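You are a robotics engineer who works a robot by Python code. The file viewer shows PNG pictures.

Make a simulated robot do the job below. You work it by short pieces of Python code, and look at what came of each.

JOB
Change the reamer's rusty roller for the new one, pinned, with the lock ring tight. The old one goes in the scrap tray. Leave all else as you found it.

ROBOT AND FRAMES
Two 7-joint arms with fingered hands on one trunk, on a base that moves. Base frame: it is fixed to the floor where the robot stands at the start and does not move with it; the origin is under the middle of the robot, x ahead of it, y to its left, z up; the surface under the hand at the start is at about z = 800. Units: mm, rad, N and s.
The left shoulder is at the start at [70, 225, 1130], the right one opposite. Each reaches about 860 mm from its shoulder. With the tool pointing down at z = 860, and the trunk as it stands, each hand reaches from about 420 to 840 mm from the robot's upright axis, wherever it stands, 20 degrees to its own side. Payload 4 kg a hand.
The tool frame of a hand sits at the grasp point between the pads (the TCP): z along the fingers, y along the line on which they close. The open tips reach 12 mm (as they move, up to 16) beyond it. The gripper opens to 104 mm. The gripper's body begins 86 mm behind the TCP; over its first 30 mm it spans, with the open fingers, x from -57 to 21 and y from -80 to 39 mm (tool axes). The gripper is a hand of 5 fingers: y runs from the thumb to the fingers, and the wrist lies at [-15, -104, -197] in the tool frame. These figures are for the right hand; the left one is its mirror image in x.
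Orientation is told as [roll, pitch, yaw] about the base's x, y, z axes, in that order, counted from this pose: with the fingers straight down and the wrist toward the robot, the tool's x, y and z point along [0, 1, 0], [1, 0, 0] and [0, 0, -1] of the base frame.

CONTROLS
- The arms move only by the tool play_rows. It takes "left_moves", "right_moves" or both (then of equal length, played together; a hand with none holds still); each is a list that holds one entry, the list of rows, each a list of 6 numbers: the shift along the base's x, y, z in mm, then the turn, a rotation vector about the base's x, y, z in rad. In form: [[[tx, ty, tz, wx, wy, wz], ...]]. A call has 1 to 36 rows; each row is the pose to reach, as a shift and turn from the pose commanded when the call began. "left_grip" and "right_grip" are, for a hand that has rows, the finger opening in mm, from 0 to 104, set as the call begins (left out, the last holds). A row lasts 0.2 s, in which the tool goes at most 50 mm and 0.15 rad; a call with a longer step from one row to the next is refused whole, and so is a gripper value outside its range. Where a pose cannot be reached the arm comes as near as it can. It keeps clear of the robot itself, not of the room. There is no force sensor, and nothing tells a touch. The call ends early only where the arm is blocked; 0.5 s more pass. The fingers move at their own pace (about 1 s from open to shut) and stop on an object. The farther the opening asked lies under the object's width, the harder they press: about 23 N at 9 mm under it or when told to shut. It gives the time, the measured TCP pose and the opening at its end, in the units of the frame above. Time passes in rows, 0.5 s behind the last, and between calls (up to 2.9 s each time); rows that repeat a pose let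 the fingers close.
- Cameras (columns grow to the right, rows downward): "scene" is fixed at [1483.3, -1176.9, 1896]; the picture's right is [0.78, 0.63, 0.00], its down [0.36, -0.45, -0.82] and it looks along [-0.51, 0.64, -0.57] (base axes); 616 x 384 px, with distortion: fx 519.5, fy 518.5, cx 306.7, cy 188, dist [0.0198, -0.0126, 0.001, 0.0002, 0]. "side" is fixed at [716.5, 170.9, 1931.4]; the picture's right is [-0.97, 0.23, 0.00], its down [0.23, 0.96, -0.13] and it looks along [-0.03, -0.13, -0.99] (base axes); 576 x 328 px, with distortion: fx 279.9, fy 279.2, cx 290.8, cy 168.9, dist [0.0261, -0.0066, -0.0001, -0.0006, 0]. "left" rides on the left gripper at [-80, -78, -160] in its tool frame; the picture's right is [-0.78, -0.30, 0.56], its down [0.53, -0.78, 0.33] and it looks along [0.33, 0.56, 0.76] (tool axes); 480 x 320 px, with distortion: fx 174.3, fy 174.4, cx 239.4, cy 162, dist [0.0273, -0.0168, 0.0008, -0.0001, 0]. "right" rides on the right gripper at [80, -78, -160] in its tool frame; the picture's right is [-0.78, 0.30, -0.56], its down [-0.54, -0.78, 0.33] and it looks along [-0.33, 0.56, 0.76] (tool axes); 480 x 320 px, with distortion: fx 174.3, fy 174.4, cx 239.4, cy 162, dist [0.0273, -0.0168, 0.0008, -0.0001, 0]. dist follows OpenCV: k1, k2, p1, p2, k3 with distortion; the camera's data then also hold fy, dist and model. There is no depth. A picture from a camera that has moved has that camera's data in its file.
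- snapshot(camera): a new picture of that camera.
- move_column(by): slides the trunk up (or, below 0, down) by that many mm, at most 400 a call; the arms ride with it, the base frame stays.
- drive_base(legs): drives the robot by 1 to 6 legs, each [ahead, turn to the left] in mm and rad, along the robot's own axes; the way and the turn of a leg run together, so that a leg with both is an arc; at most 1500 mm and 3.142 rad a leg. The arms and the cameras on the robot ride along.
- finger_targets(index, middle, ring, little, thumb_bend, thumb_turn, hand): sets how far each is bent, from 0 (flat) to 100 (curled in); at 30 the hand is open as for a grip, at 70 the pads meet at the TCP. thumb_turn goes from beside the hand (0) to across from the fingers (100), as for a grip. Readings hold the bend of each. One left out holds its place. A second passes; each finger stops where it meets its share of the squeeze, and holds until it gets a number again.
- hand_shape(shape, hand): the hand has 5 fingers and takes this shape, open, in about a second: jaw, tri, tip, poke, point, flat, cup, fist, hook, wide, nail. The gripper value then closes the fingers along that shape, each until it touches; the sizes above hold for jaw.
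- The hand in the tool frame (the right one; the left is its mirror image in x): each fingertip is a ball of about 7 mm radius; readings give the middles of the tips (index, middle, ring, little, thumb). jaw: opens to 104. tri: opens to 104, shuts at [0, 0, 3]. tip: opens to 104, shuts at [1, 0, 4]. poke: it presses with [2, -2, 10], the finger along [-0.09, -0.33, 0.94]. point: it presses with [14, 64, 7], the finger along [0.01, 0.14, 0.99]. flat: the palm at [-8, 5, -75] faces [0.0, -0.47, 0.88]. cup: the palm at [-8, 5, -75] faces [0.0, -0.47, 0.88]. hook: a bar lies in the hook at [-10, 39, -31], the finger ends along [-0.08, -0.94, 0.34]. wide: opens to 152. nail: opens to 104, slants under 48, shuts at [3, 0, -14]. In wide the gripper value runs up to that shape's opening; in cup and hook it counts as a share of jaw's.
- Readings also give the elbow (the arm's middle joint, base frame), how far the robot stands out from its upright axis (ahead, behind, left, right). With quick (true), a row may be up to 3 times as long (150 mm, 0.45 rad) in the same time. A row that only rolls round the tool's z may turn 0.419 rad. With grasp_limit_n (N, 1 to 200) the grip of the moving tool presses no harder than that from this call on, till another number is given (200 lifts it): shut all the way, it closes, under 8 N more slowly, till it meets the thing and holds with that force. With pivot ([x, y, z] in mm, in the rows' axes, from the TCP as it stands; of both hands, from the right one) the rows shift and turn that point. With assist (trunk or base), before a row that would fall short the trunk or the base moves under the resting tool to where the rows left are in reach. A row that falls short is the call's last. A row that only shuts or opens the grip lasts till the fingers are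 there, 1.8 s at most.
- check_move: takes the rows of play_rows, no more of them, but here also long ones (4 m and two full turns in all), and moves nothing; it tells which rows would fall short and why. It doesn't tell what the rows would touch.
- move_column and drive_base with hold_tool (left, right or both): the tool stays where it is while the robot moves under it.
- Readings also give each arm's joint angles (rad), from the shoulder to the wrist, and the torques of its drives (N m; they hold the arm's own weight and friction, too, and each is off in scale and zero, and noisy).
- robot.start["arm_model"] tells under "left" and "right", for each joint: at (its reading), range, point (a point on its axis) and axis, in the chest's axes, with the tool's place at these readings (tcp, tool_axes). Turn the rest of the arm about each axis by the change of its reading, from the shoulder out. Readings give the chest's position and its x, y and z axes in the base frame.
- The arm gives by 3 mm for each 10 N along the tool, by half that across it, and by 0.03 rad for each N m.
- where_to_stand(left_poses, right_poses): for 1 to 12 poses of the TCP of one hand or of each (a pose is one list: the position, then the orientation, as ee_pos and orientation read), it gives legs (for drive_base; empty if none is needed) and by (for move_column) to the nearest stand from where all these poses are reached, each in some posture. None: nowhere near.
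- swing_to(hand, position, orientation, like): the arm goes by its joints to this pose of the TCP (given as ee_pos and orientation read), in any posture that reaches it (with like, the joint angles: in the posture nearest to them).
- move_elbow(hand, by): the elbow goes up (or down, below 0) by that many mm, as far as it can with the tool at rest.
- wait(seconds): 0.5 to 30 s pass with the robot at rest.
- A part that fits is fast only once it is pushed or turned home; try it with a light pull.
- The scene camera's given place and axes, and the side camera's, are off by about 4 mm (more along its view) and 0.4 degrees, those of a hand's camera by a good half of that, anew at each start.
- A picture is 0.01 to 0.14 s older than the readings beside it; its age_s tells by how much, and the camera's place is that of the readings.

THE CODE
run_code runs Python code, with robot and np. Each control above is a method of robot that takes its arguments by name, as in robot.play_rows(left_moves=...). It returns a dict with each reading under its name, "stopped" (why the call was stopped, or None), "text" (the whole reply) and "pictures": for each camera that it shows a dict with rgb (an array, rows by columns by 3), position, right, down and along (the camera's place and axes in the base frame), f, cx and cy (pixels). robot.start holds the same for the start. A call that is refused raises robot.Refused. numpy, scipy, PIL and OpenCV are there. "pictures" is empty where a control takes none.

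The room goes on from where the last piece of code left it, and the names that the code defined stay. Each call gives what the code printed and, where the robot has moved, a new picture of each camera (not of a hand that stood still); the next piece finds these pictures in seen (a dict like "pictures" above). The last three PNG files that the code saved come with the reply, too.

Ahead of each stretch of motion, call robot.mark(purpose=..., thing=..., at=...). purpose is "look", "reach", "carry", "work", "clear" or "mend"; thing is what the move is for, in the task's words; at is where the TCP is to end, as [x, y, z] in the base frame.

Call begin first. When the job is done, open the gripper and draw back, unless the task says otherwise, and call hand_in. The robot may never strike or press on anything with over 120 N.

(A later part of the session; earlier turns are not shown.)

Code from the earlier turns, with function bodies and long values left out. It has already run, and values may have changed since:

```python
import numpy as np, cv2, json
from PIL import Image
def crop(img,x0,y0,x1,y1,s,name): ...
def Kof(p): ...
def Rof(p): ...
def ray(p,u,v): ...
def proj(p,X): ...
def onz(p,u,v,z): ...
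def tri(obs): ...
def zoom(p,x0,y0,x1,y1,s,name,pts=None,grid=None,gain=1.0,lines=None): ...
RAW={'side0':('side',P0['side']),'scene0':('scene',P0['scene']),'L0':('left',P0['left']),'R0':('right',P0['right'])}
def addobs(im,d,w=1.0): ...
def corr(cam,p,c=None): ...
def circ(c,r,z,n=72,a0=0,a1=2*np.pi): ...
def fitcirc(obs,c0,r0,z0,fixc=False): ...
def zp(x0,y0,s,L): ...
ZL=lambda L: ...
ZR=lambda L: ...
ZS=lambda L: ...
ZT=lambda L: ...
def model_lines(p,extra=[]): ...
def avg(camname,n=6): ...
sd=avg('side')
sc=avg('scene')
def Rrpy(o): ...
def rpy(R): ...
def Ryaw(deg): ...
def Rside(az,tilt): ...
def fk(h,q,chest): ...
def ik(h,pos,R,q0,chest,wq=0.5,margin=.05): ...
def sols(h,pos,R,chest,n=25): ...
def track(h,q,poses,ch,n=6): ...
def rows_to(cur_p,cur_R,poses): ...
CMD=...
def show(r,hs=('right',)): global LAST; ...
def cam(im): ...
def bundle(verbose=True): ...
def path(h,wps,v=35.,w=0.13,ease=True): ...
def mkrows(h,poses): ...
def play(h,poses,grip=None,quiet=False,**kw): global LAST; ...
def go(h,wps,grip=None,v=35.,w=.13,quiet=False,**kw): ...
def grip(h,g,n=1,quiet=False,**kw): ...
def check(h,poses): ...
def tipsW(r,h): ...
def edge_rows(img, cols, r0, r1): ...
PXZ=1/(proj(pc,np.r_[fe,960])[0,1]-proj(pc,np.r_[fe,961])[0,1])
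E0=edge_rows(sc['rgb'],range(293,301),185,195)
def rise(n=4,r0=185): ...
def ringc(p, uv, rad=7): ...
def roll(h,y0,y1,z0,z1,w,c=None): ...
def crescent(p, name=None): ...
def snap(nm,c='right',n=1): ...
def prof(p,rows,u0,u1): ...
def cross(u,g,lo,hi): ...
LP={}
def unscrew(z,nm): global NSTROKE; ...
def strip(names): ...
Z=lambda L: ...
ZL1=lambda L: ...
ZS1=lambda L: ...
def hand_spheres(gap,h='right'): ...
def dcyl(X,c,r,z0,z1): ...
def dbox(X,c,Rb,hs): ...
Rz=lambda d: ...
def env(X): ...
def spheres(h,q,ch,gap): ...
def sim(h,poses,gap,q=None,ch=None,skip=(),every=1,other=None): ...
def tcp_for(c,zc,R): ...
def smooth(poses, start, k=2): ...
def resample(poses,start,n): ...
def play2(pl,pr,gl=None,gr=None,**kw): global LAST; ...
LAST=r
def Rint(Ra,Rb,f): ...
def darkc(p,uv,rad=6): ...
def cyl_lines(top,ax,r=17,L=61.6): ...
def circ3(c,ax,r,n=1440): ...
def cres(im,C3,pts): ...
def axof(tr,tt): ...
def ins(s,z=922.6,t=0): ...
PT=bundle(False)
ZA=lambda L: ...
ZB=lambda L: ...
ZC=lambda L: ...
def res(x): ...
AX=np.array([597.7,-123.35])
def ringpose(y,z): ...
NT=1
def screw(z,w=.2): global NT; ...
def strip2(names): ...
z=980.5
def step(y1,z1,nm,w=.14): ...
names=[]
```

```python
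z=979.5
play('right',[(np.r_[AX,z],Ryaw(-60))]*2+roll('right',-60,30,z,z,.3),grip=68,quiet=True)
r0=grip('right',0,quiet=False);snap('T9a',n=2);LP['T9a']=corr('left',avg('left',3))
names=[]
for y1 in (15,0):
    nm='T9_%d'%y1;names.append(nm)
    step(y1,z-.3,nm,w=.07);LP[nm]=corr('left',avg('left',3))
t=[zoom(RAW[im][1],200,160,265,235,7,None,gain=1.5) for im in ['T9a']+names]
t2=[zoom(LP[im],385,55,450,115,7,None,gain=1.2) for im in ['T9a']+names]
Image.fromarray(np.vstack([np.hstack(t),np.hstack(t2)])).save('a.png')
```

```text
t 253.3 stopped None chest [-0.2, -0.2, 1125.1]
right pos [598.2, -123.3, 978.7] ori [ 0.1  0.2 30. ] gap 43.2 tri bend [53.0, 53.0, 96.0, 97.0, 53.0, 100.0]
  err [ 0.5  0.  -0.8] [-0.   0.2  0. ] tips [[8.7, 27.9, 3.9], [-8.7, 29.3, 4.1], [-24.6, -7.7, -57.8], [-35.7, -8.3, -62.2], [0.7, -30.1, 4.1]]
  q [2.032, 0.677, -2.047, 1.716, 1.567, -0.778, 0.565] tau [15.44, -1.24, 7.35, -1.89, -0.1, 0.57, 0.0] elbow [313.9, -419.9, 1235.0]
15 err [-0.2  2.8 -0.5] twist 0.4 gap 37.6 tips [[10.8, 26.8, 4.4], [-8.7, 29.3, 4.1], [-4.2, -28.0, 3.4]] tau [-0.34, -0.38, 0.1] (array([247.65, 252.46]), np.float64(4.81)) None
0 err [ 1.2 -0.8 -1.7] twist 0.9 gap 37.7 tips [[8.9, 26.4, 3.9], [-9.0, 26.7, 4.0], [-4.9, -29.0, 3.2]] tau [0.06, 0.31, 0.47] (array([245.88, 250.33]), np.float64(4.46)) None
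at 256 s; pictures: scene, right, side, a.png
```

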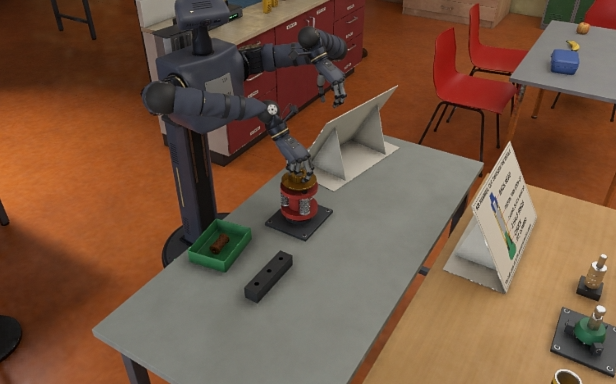

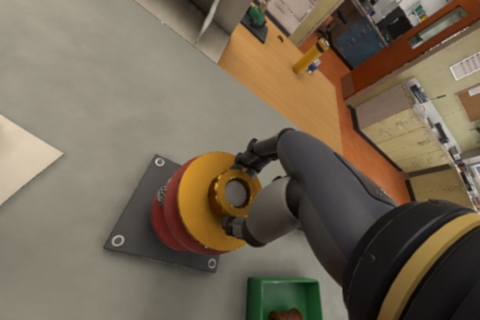

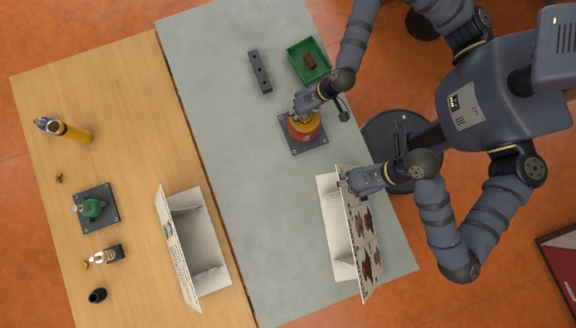

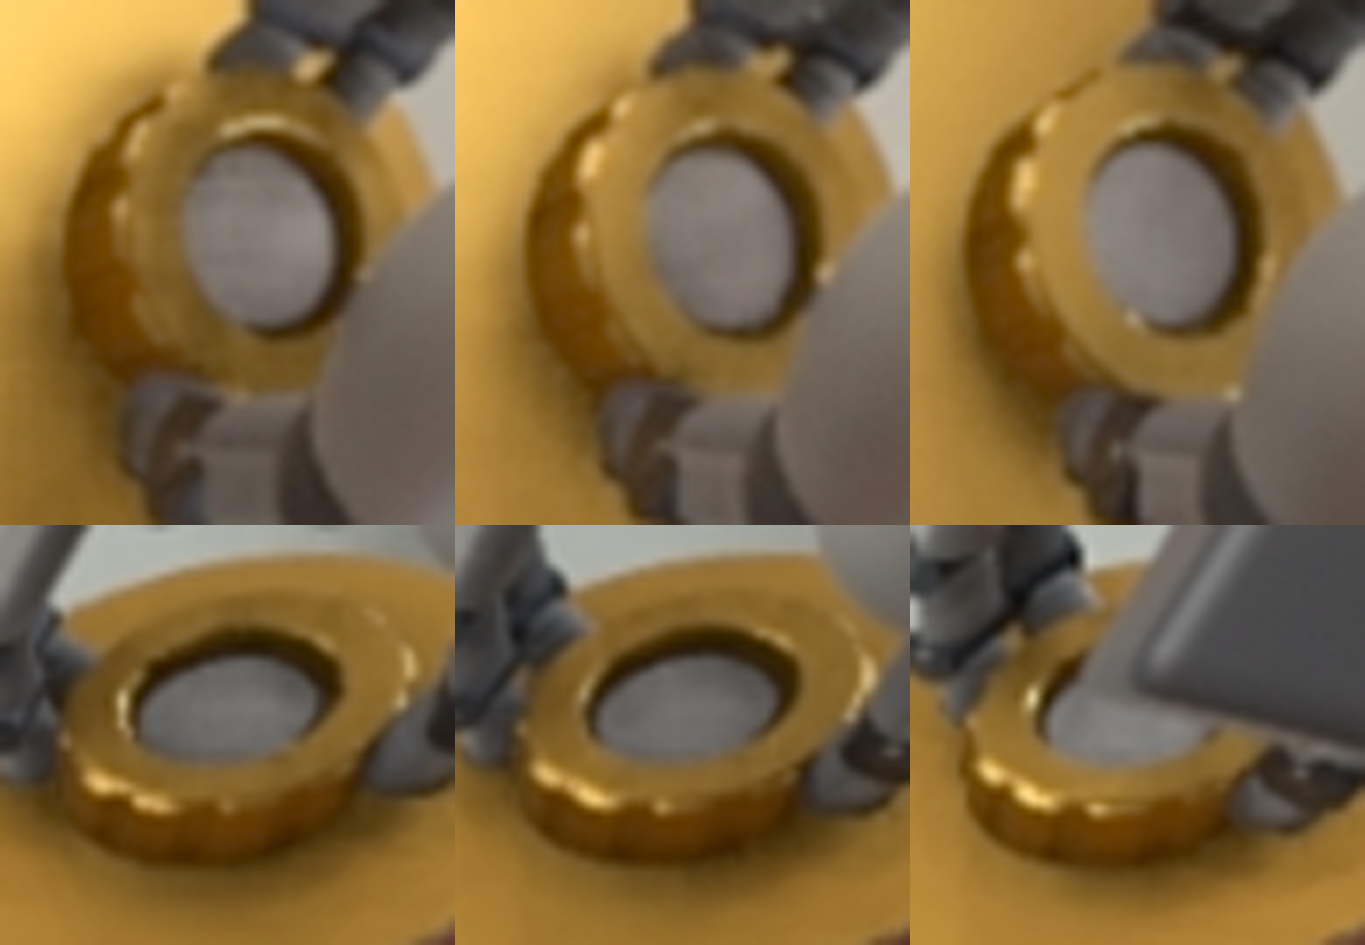

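```python
for y1 in (-15,-30):
    nm='T9_%d'%y1;names.append(nm)
    step(y1,z-.3,nm,w=.07)
def unwrap(p,name):
    a=np.radians(np.arange(0,360,.25));zz=np.linspace(988,962,110)
    X=np.stack([np.broadcast_to(AX[0]+26*np.cos(a),(len(zz),len(a))),np.broadcast_to(AX[1]+26*np.sin(a),(len(zz),len(a))),np.broadcast_to(zz[:,None],(len(zz),len(a)))],-1)
    uv=proj(p,X.reshape(-1,3)).reshape(len(zz),len(a),2).astype(np.float32)
    im=cv2.remap(p['rgb'],uv[...,0],uv[...,1],cv2.INTER_CUBIC);im=(255*(im/255.)**(1/1.5)).astype(np.uint8)
    for d in range(0,360,30):cv2.line(im,(d*4,0),(d*4,8),(0,255,255),1);cv2.putText(im,str(d),(d*4+2,105),0,.4,(255,255,255),1)
    cv2.putText(im,name,(1300,30),0,.6,(255,255,255),2);return im
Image.fromarray(np.vstack([unwrap(cam(im),im) for im in ['R0','T9a']+names]+[unwrap(cam('L0'),'L0')]+[unwrap(LP[k],'L'+k) for k in ('T9a','T9_15','T9_0')])).save('a.png')
t=[zoom(RAW[im][1],200,160,265,235,6,None,gain=1.5) for im in names]
Image.fromarray(np.hstack(t)).save('b.png')
```

```text
-15 err [-0.6 -8.8 -0.6] twist 0.6 gap 35.6 tips [[8.0, 28.0, 4.6], [-9.1, 23.4, 3.0], [-3.1, -28.3, 1.9]] tau [-0.35, 3.09, 1.0] (array([240.5 , 245.31]), np.float64(4.81)) None
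-30 err [ -2.9 -10.6  -2. ] twist -0.3 gap 34.0 tips [[8.1, 26.7, 4.5], [-9.7, 20.4, 2.3], [-9.4, -24.5, 1.3]] tau [-1.32, 4.08, 0.7] (array([239.1 , 243.94]), np.float64(4.83)) None
at 258 s; pictures: scene, right, side, a.png, b.png
```

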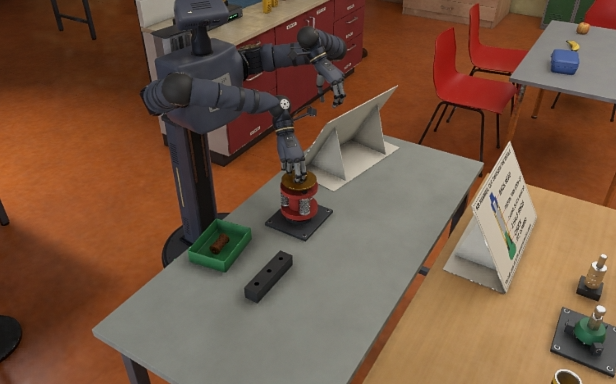

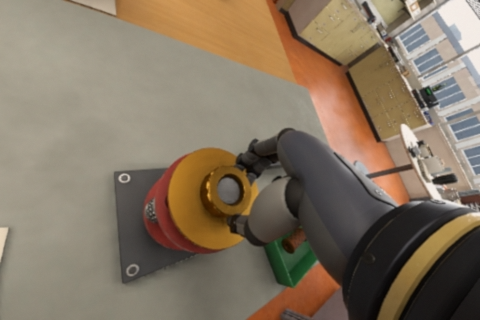

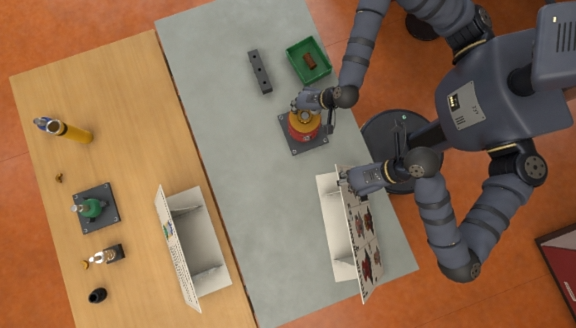

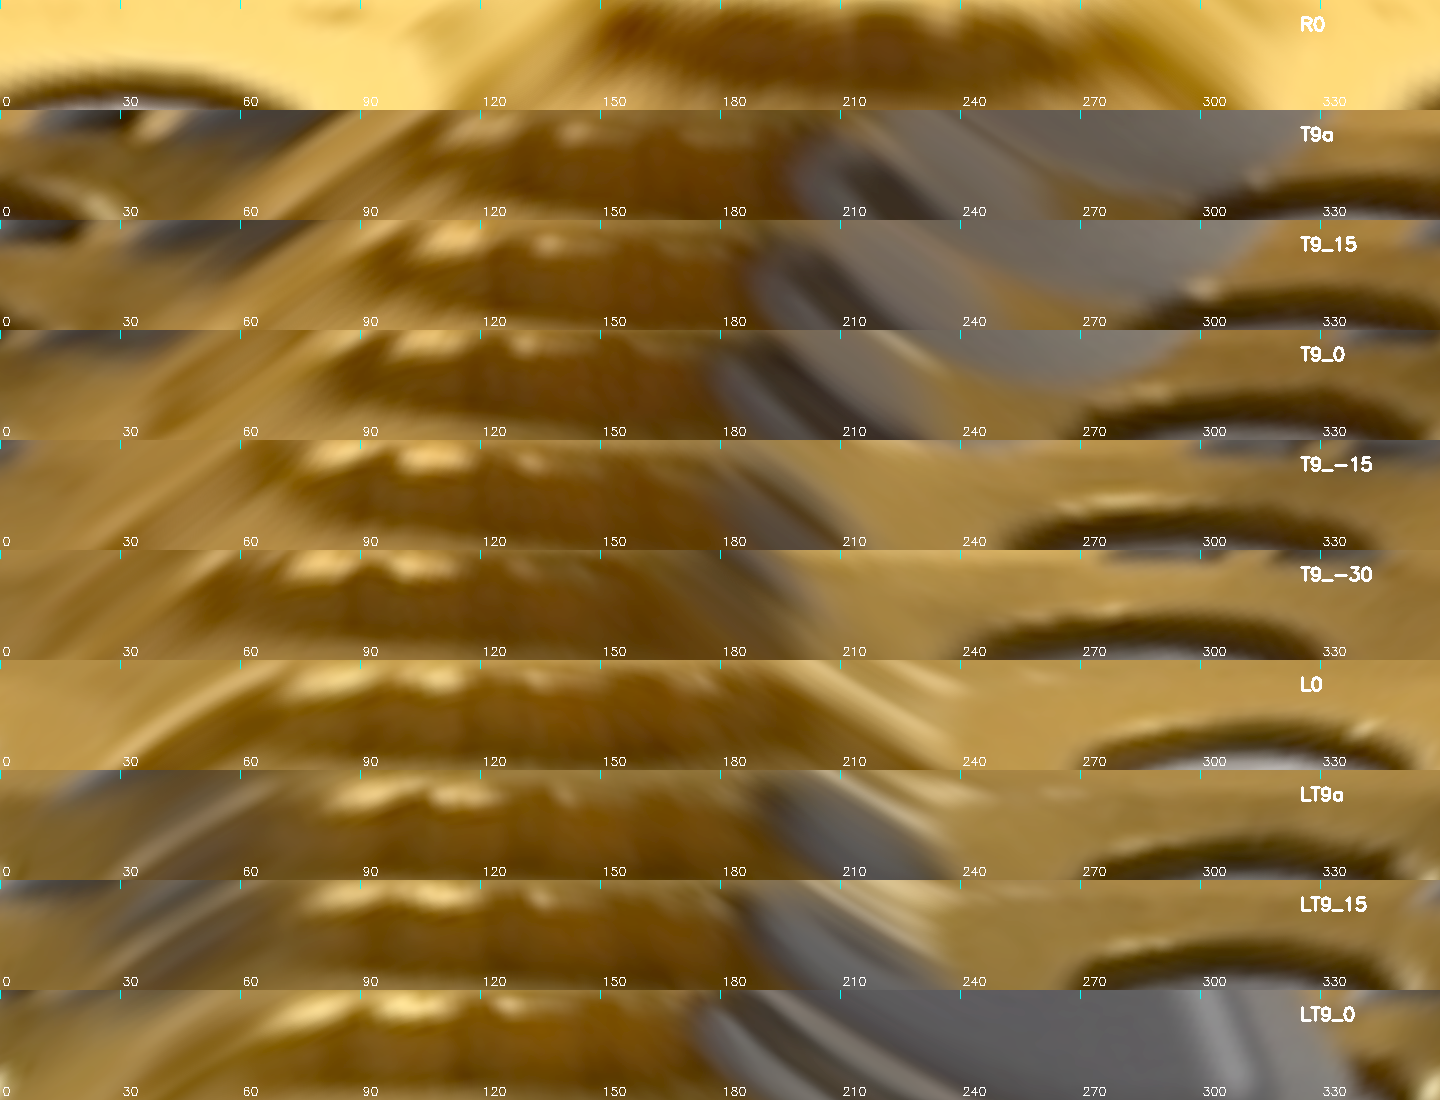

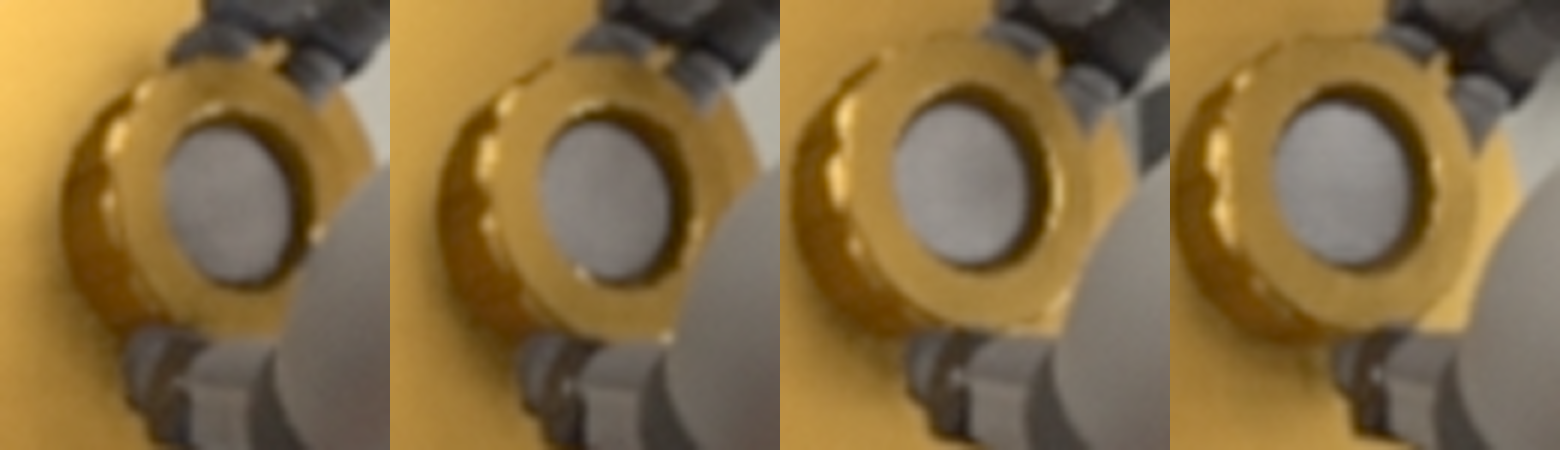

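```python
robot.mark(purpose='clear',thing='lock ring',at=[540,-300,1100])
pm=np.array(LAST['right_ee_pos']);h=np.r_[pm[:2]*.8+AX*.2,979.5]
ps_=[(h,Ryaw(-30))]*3+[(np.r_[h[:2],z_],Ryaw(-30)) for z_ in (990,1008)]
sv=list(CMD['right']);CMD['right']=list(ps_[-1])
ps_+=smooth(path('right',[([590,-150,1045],Ryaw(-27)),([540,-300,1100],Ryaw(0))]),ps_[-1],1)
CMD['right']=sv
r=play2([tuple(CMD['left'])]*len(ps_),ps_,gl=104,gr=104)
pl=snap('Lend','left',4);p=snap('Rend','right',4);s=snap('sceneE','scene',6);sd2=snap('sideE','side',6)
print('rise',((E0-edge_rows(s['rgb'],range(293,301),185,195))*PXZ).round(1))
Image.fromarray(np.hstack([zoom(q,350,45,480,165,6,None,gain=1.3,grid=10) for q in (cam('L0'),pl)])).save('a.png')
Image.fromarray(np.hstack([zoom(q,180,150,350,310,5,None,gain=1.3) for q in (sc,s)])).save('b.png')
Image.fromarray(np.hstack([zoom(q,50,80,260,290,4,None,gain=1.4) for q in (cam('R0'),p)])).save('c.png')
```

```text
t 261.8 stopped None chest [-0.6, 0.4, 1126.3]
left pos [521.8, 134.4, 1114.3] ori [-0.1 -0.3  0.2] gap 101.5 tri bend [31.0, 30.0, 95.0, 96.0, 30.0, 97.0]
  err [ 0.8 -0.6  0.3] [-0.1 -0.3  0.2] tips [[-8.8, 57.6, 3.3], [9.1, 59.0, 4.1], [24.5, -7.1, -56.8], [36.2, -8.5, -62.1], [0.8, -59.8, 2.0]]
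  q [1.719, 0.672, -1.143, 1.925, 1.236, -1.791, 1.134] tau [16.51, -1.04, 7.68, -0.67, -0.5, 0.19, 0.26] elbow [332.1, 414.3, 1172.4]
right pos [540.8, -300.7, 1099.8] ori [-0.2  0.  -0.1] gap 102.4 tri bend [31.0, 30.0, 95.0, 96.0, 30.0, 97.0]
  err [ 0.8 -0.7 -0.2] [-0.2  0.  -0.1] tips [[9.4, 57.2, 3.2], [-9.2, 58.3, 4.1], [-25.8, -6.9, -54.6], [-36.1, -8.9, -61.7], [-0.1, -60.4, 2.1]]
  q [2.4, 1.068, -2.068, 1.866, 1.555, -1.225, 0.778] tau [11.77, -6.13, 7.47, -3.01, -0.39, 0.39, -0.03] elbow [195.5, -507.1, 1249.4]
rise [-0.   0.2  0.   0.1  0.5 -0.   0.2  0.2]
at 262 s; pictures: scene, right, left, side, a.png, b.png, c.png
```

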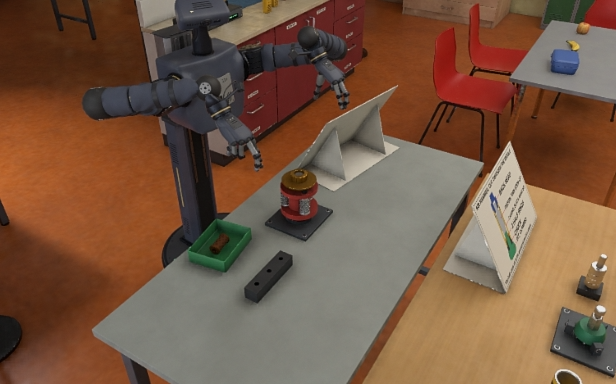

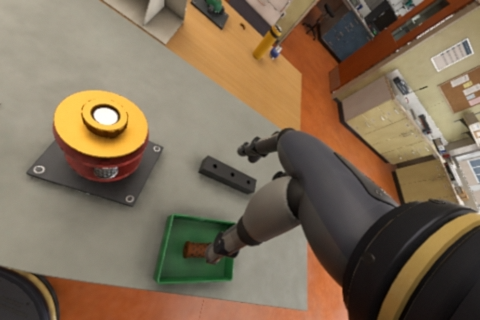

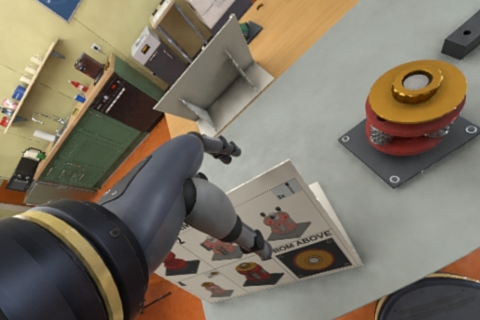

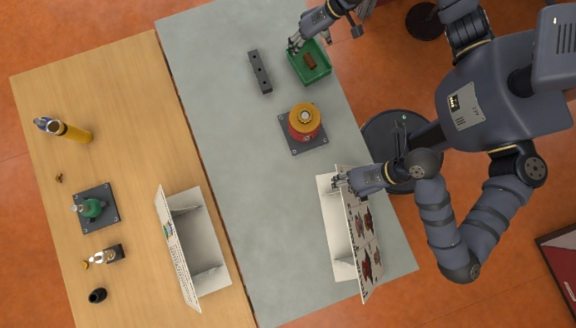

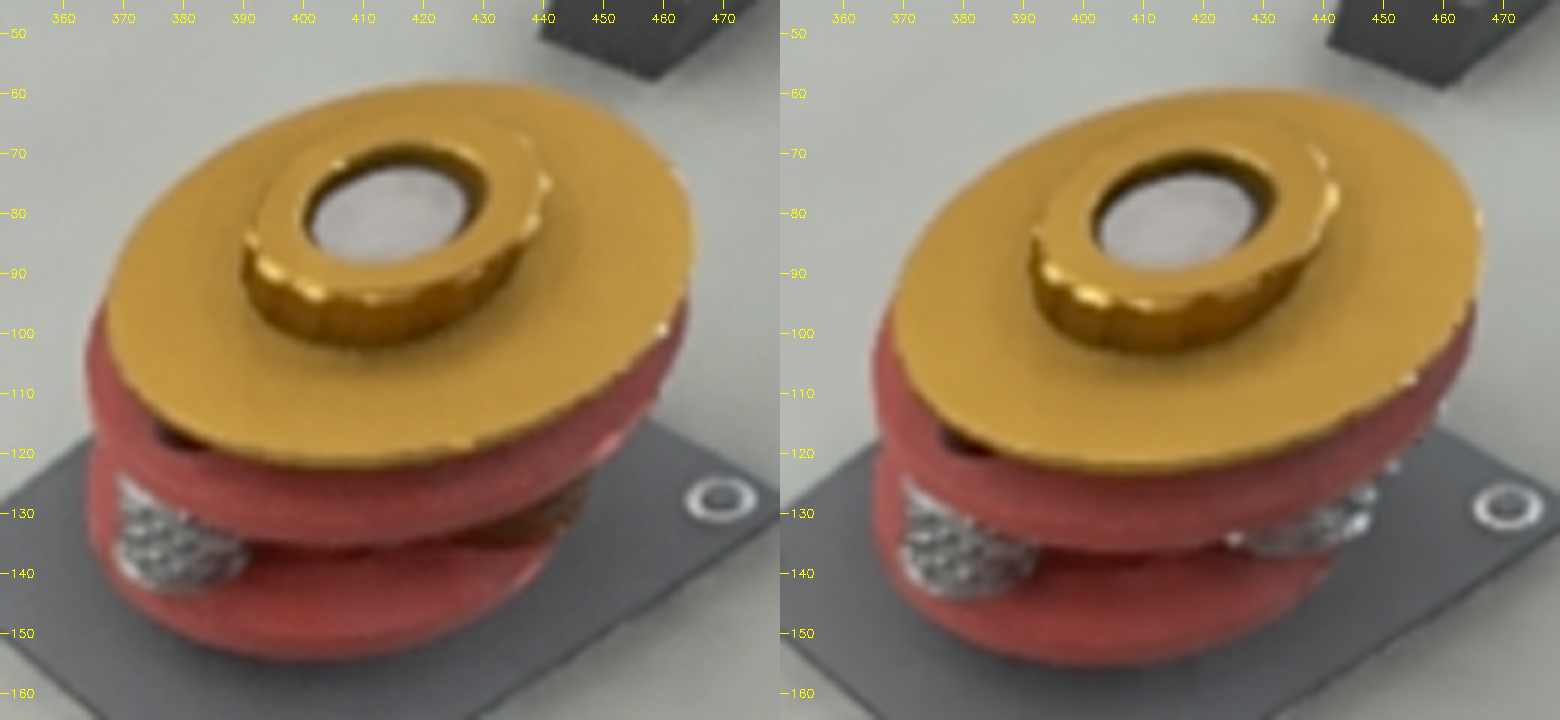

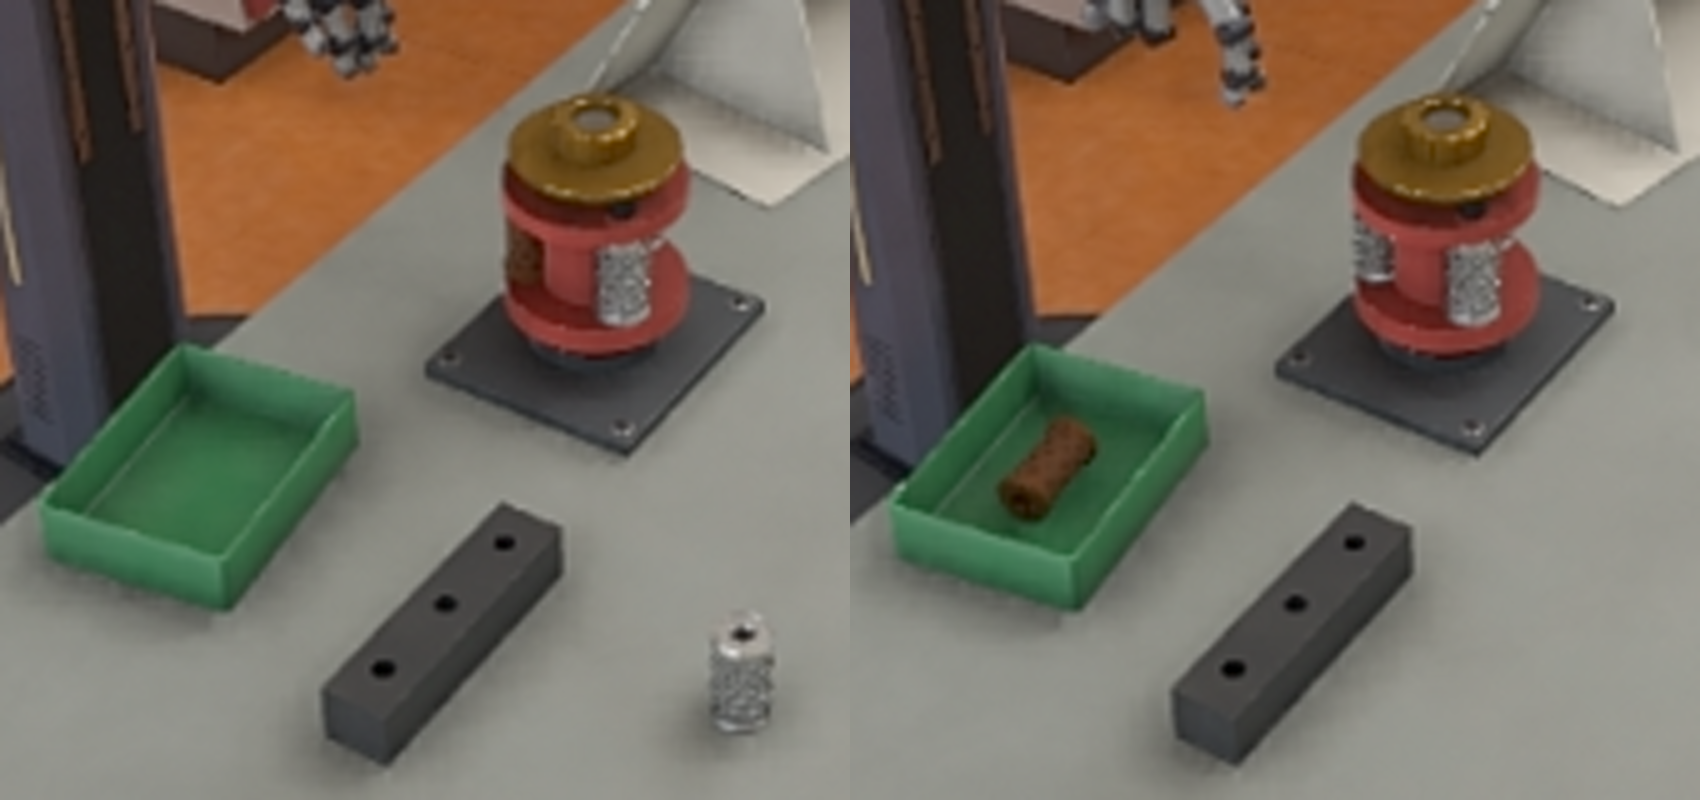

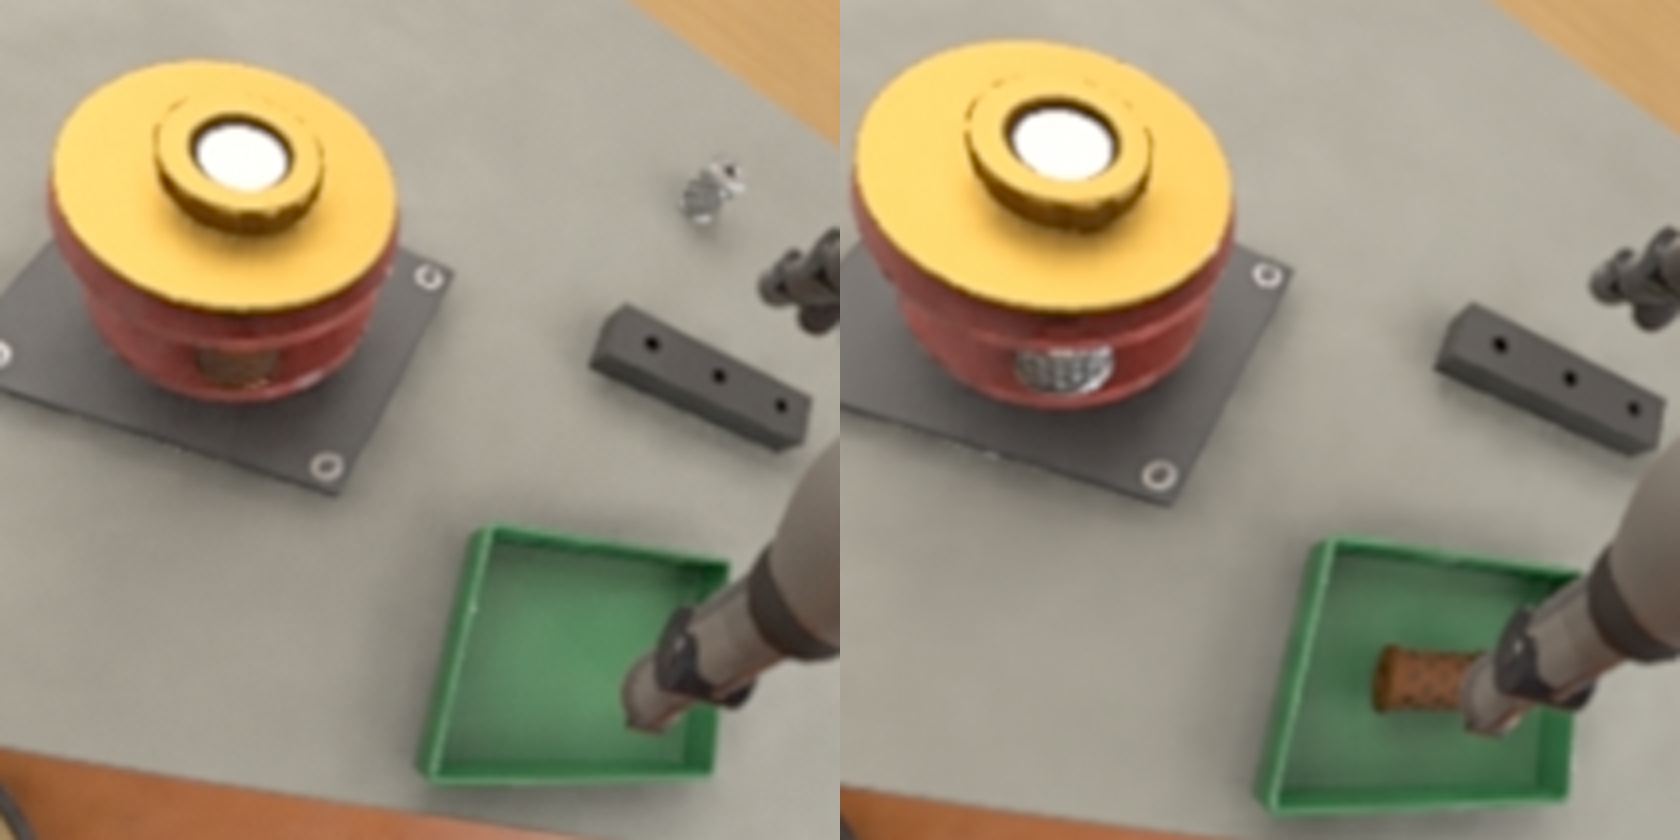

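```python
for im in ('Lend',):
    q=cam(im)
    for k in 'BCD': addobs(im,{k:ringc(q,proj(q,PT[k])[0],6 if k=='B' else 8)})
PT=bundle(False)
U=[unwrap(cam('L0'),'start'),unwrap(LP['T9a'],'before last stroke'),unwrap(LP['T9_0'],'under load'),unwrap(cam('Lend'),'end')]
Image.fromarray(cv2.resize(np.vstack(U)[:,240:760],None,fx=2,fy=2)).save('a.png')
Image.fromarray(np.vstack([np.hstack([sd['rgb'],sd2['rgb']])])).save('b.png')
```

```text
at 262 s; pictures: a.png, b.png
```

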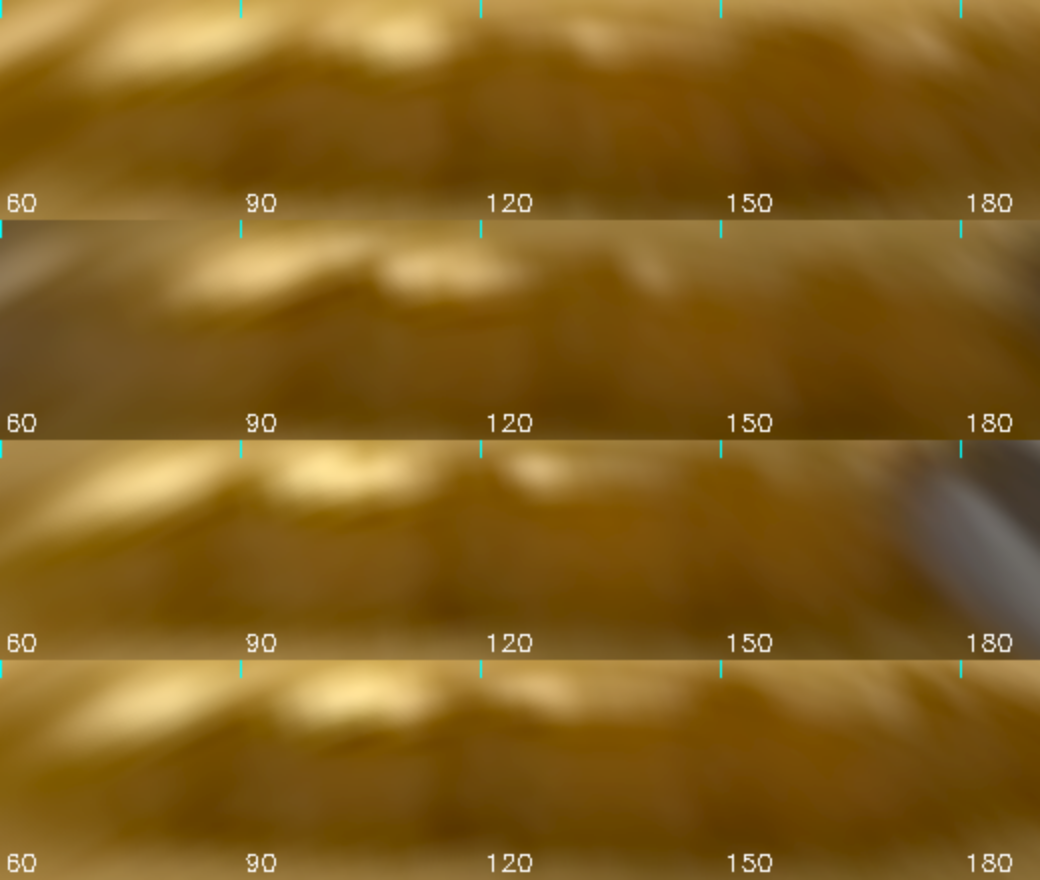

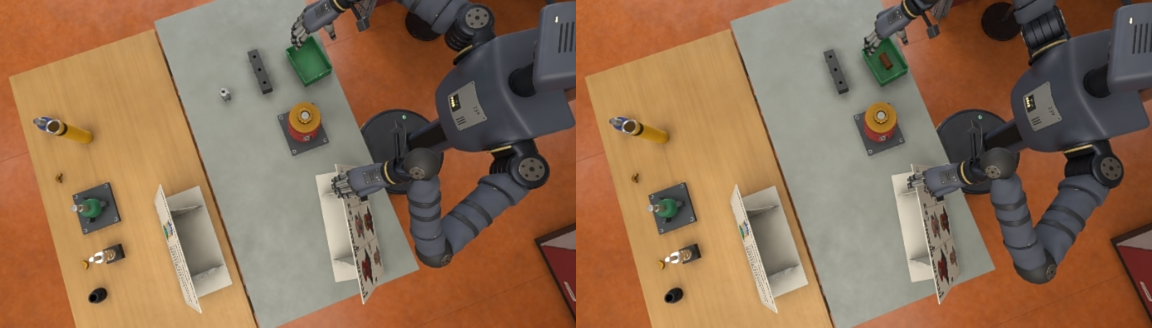

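Request:
hand_in()

```text
Handed in.
```

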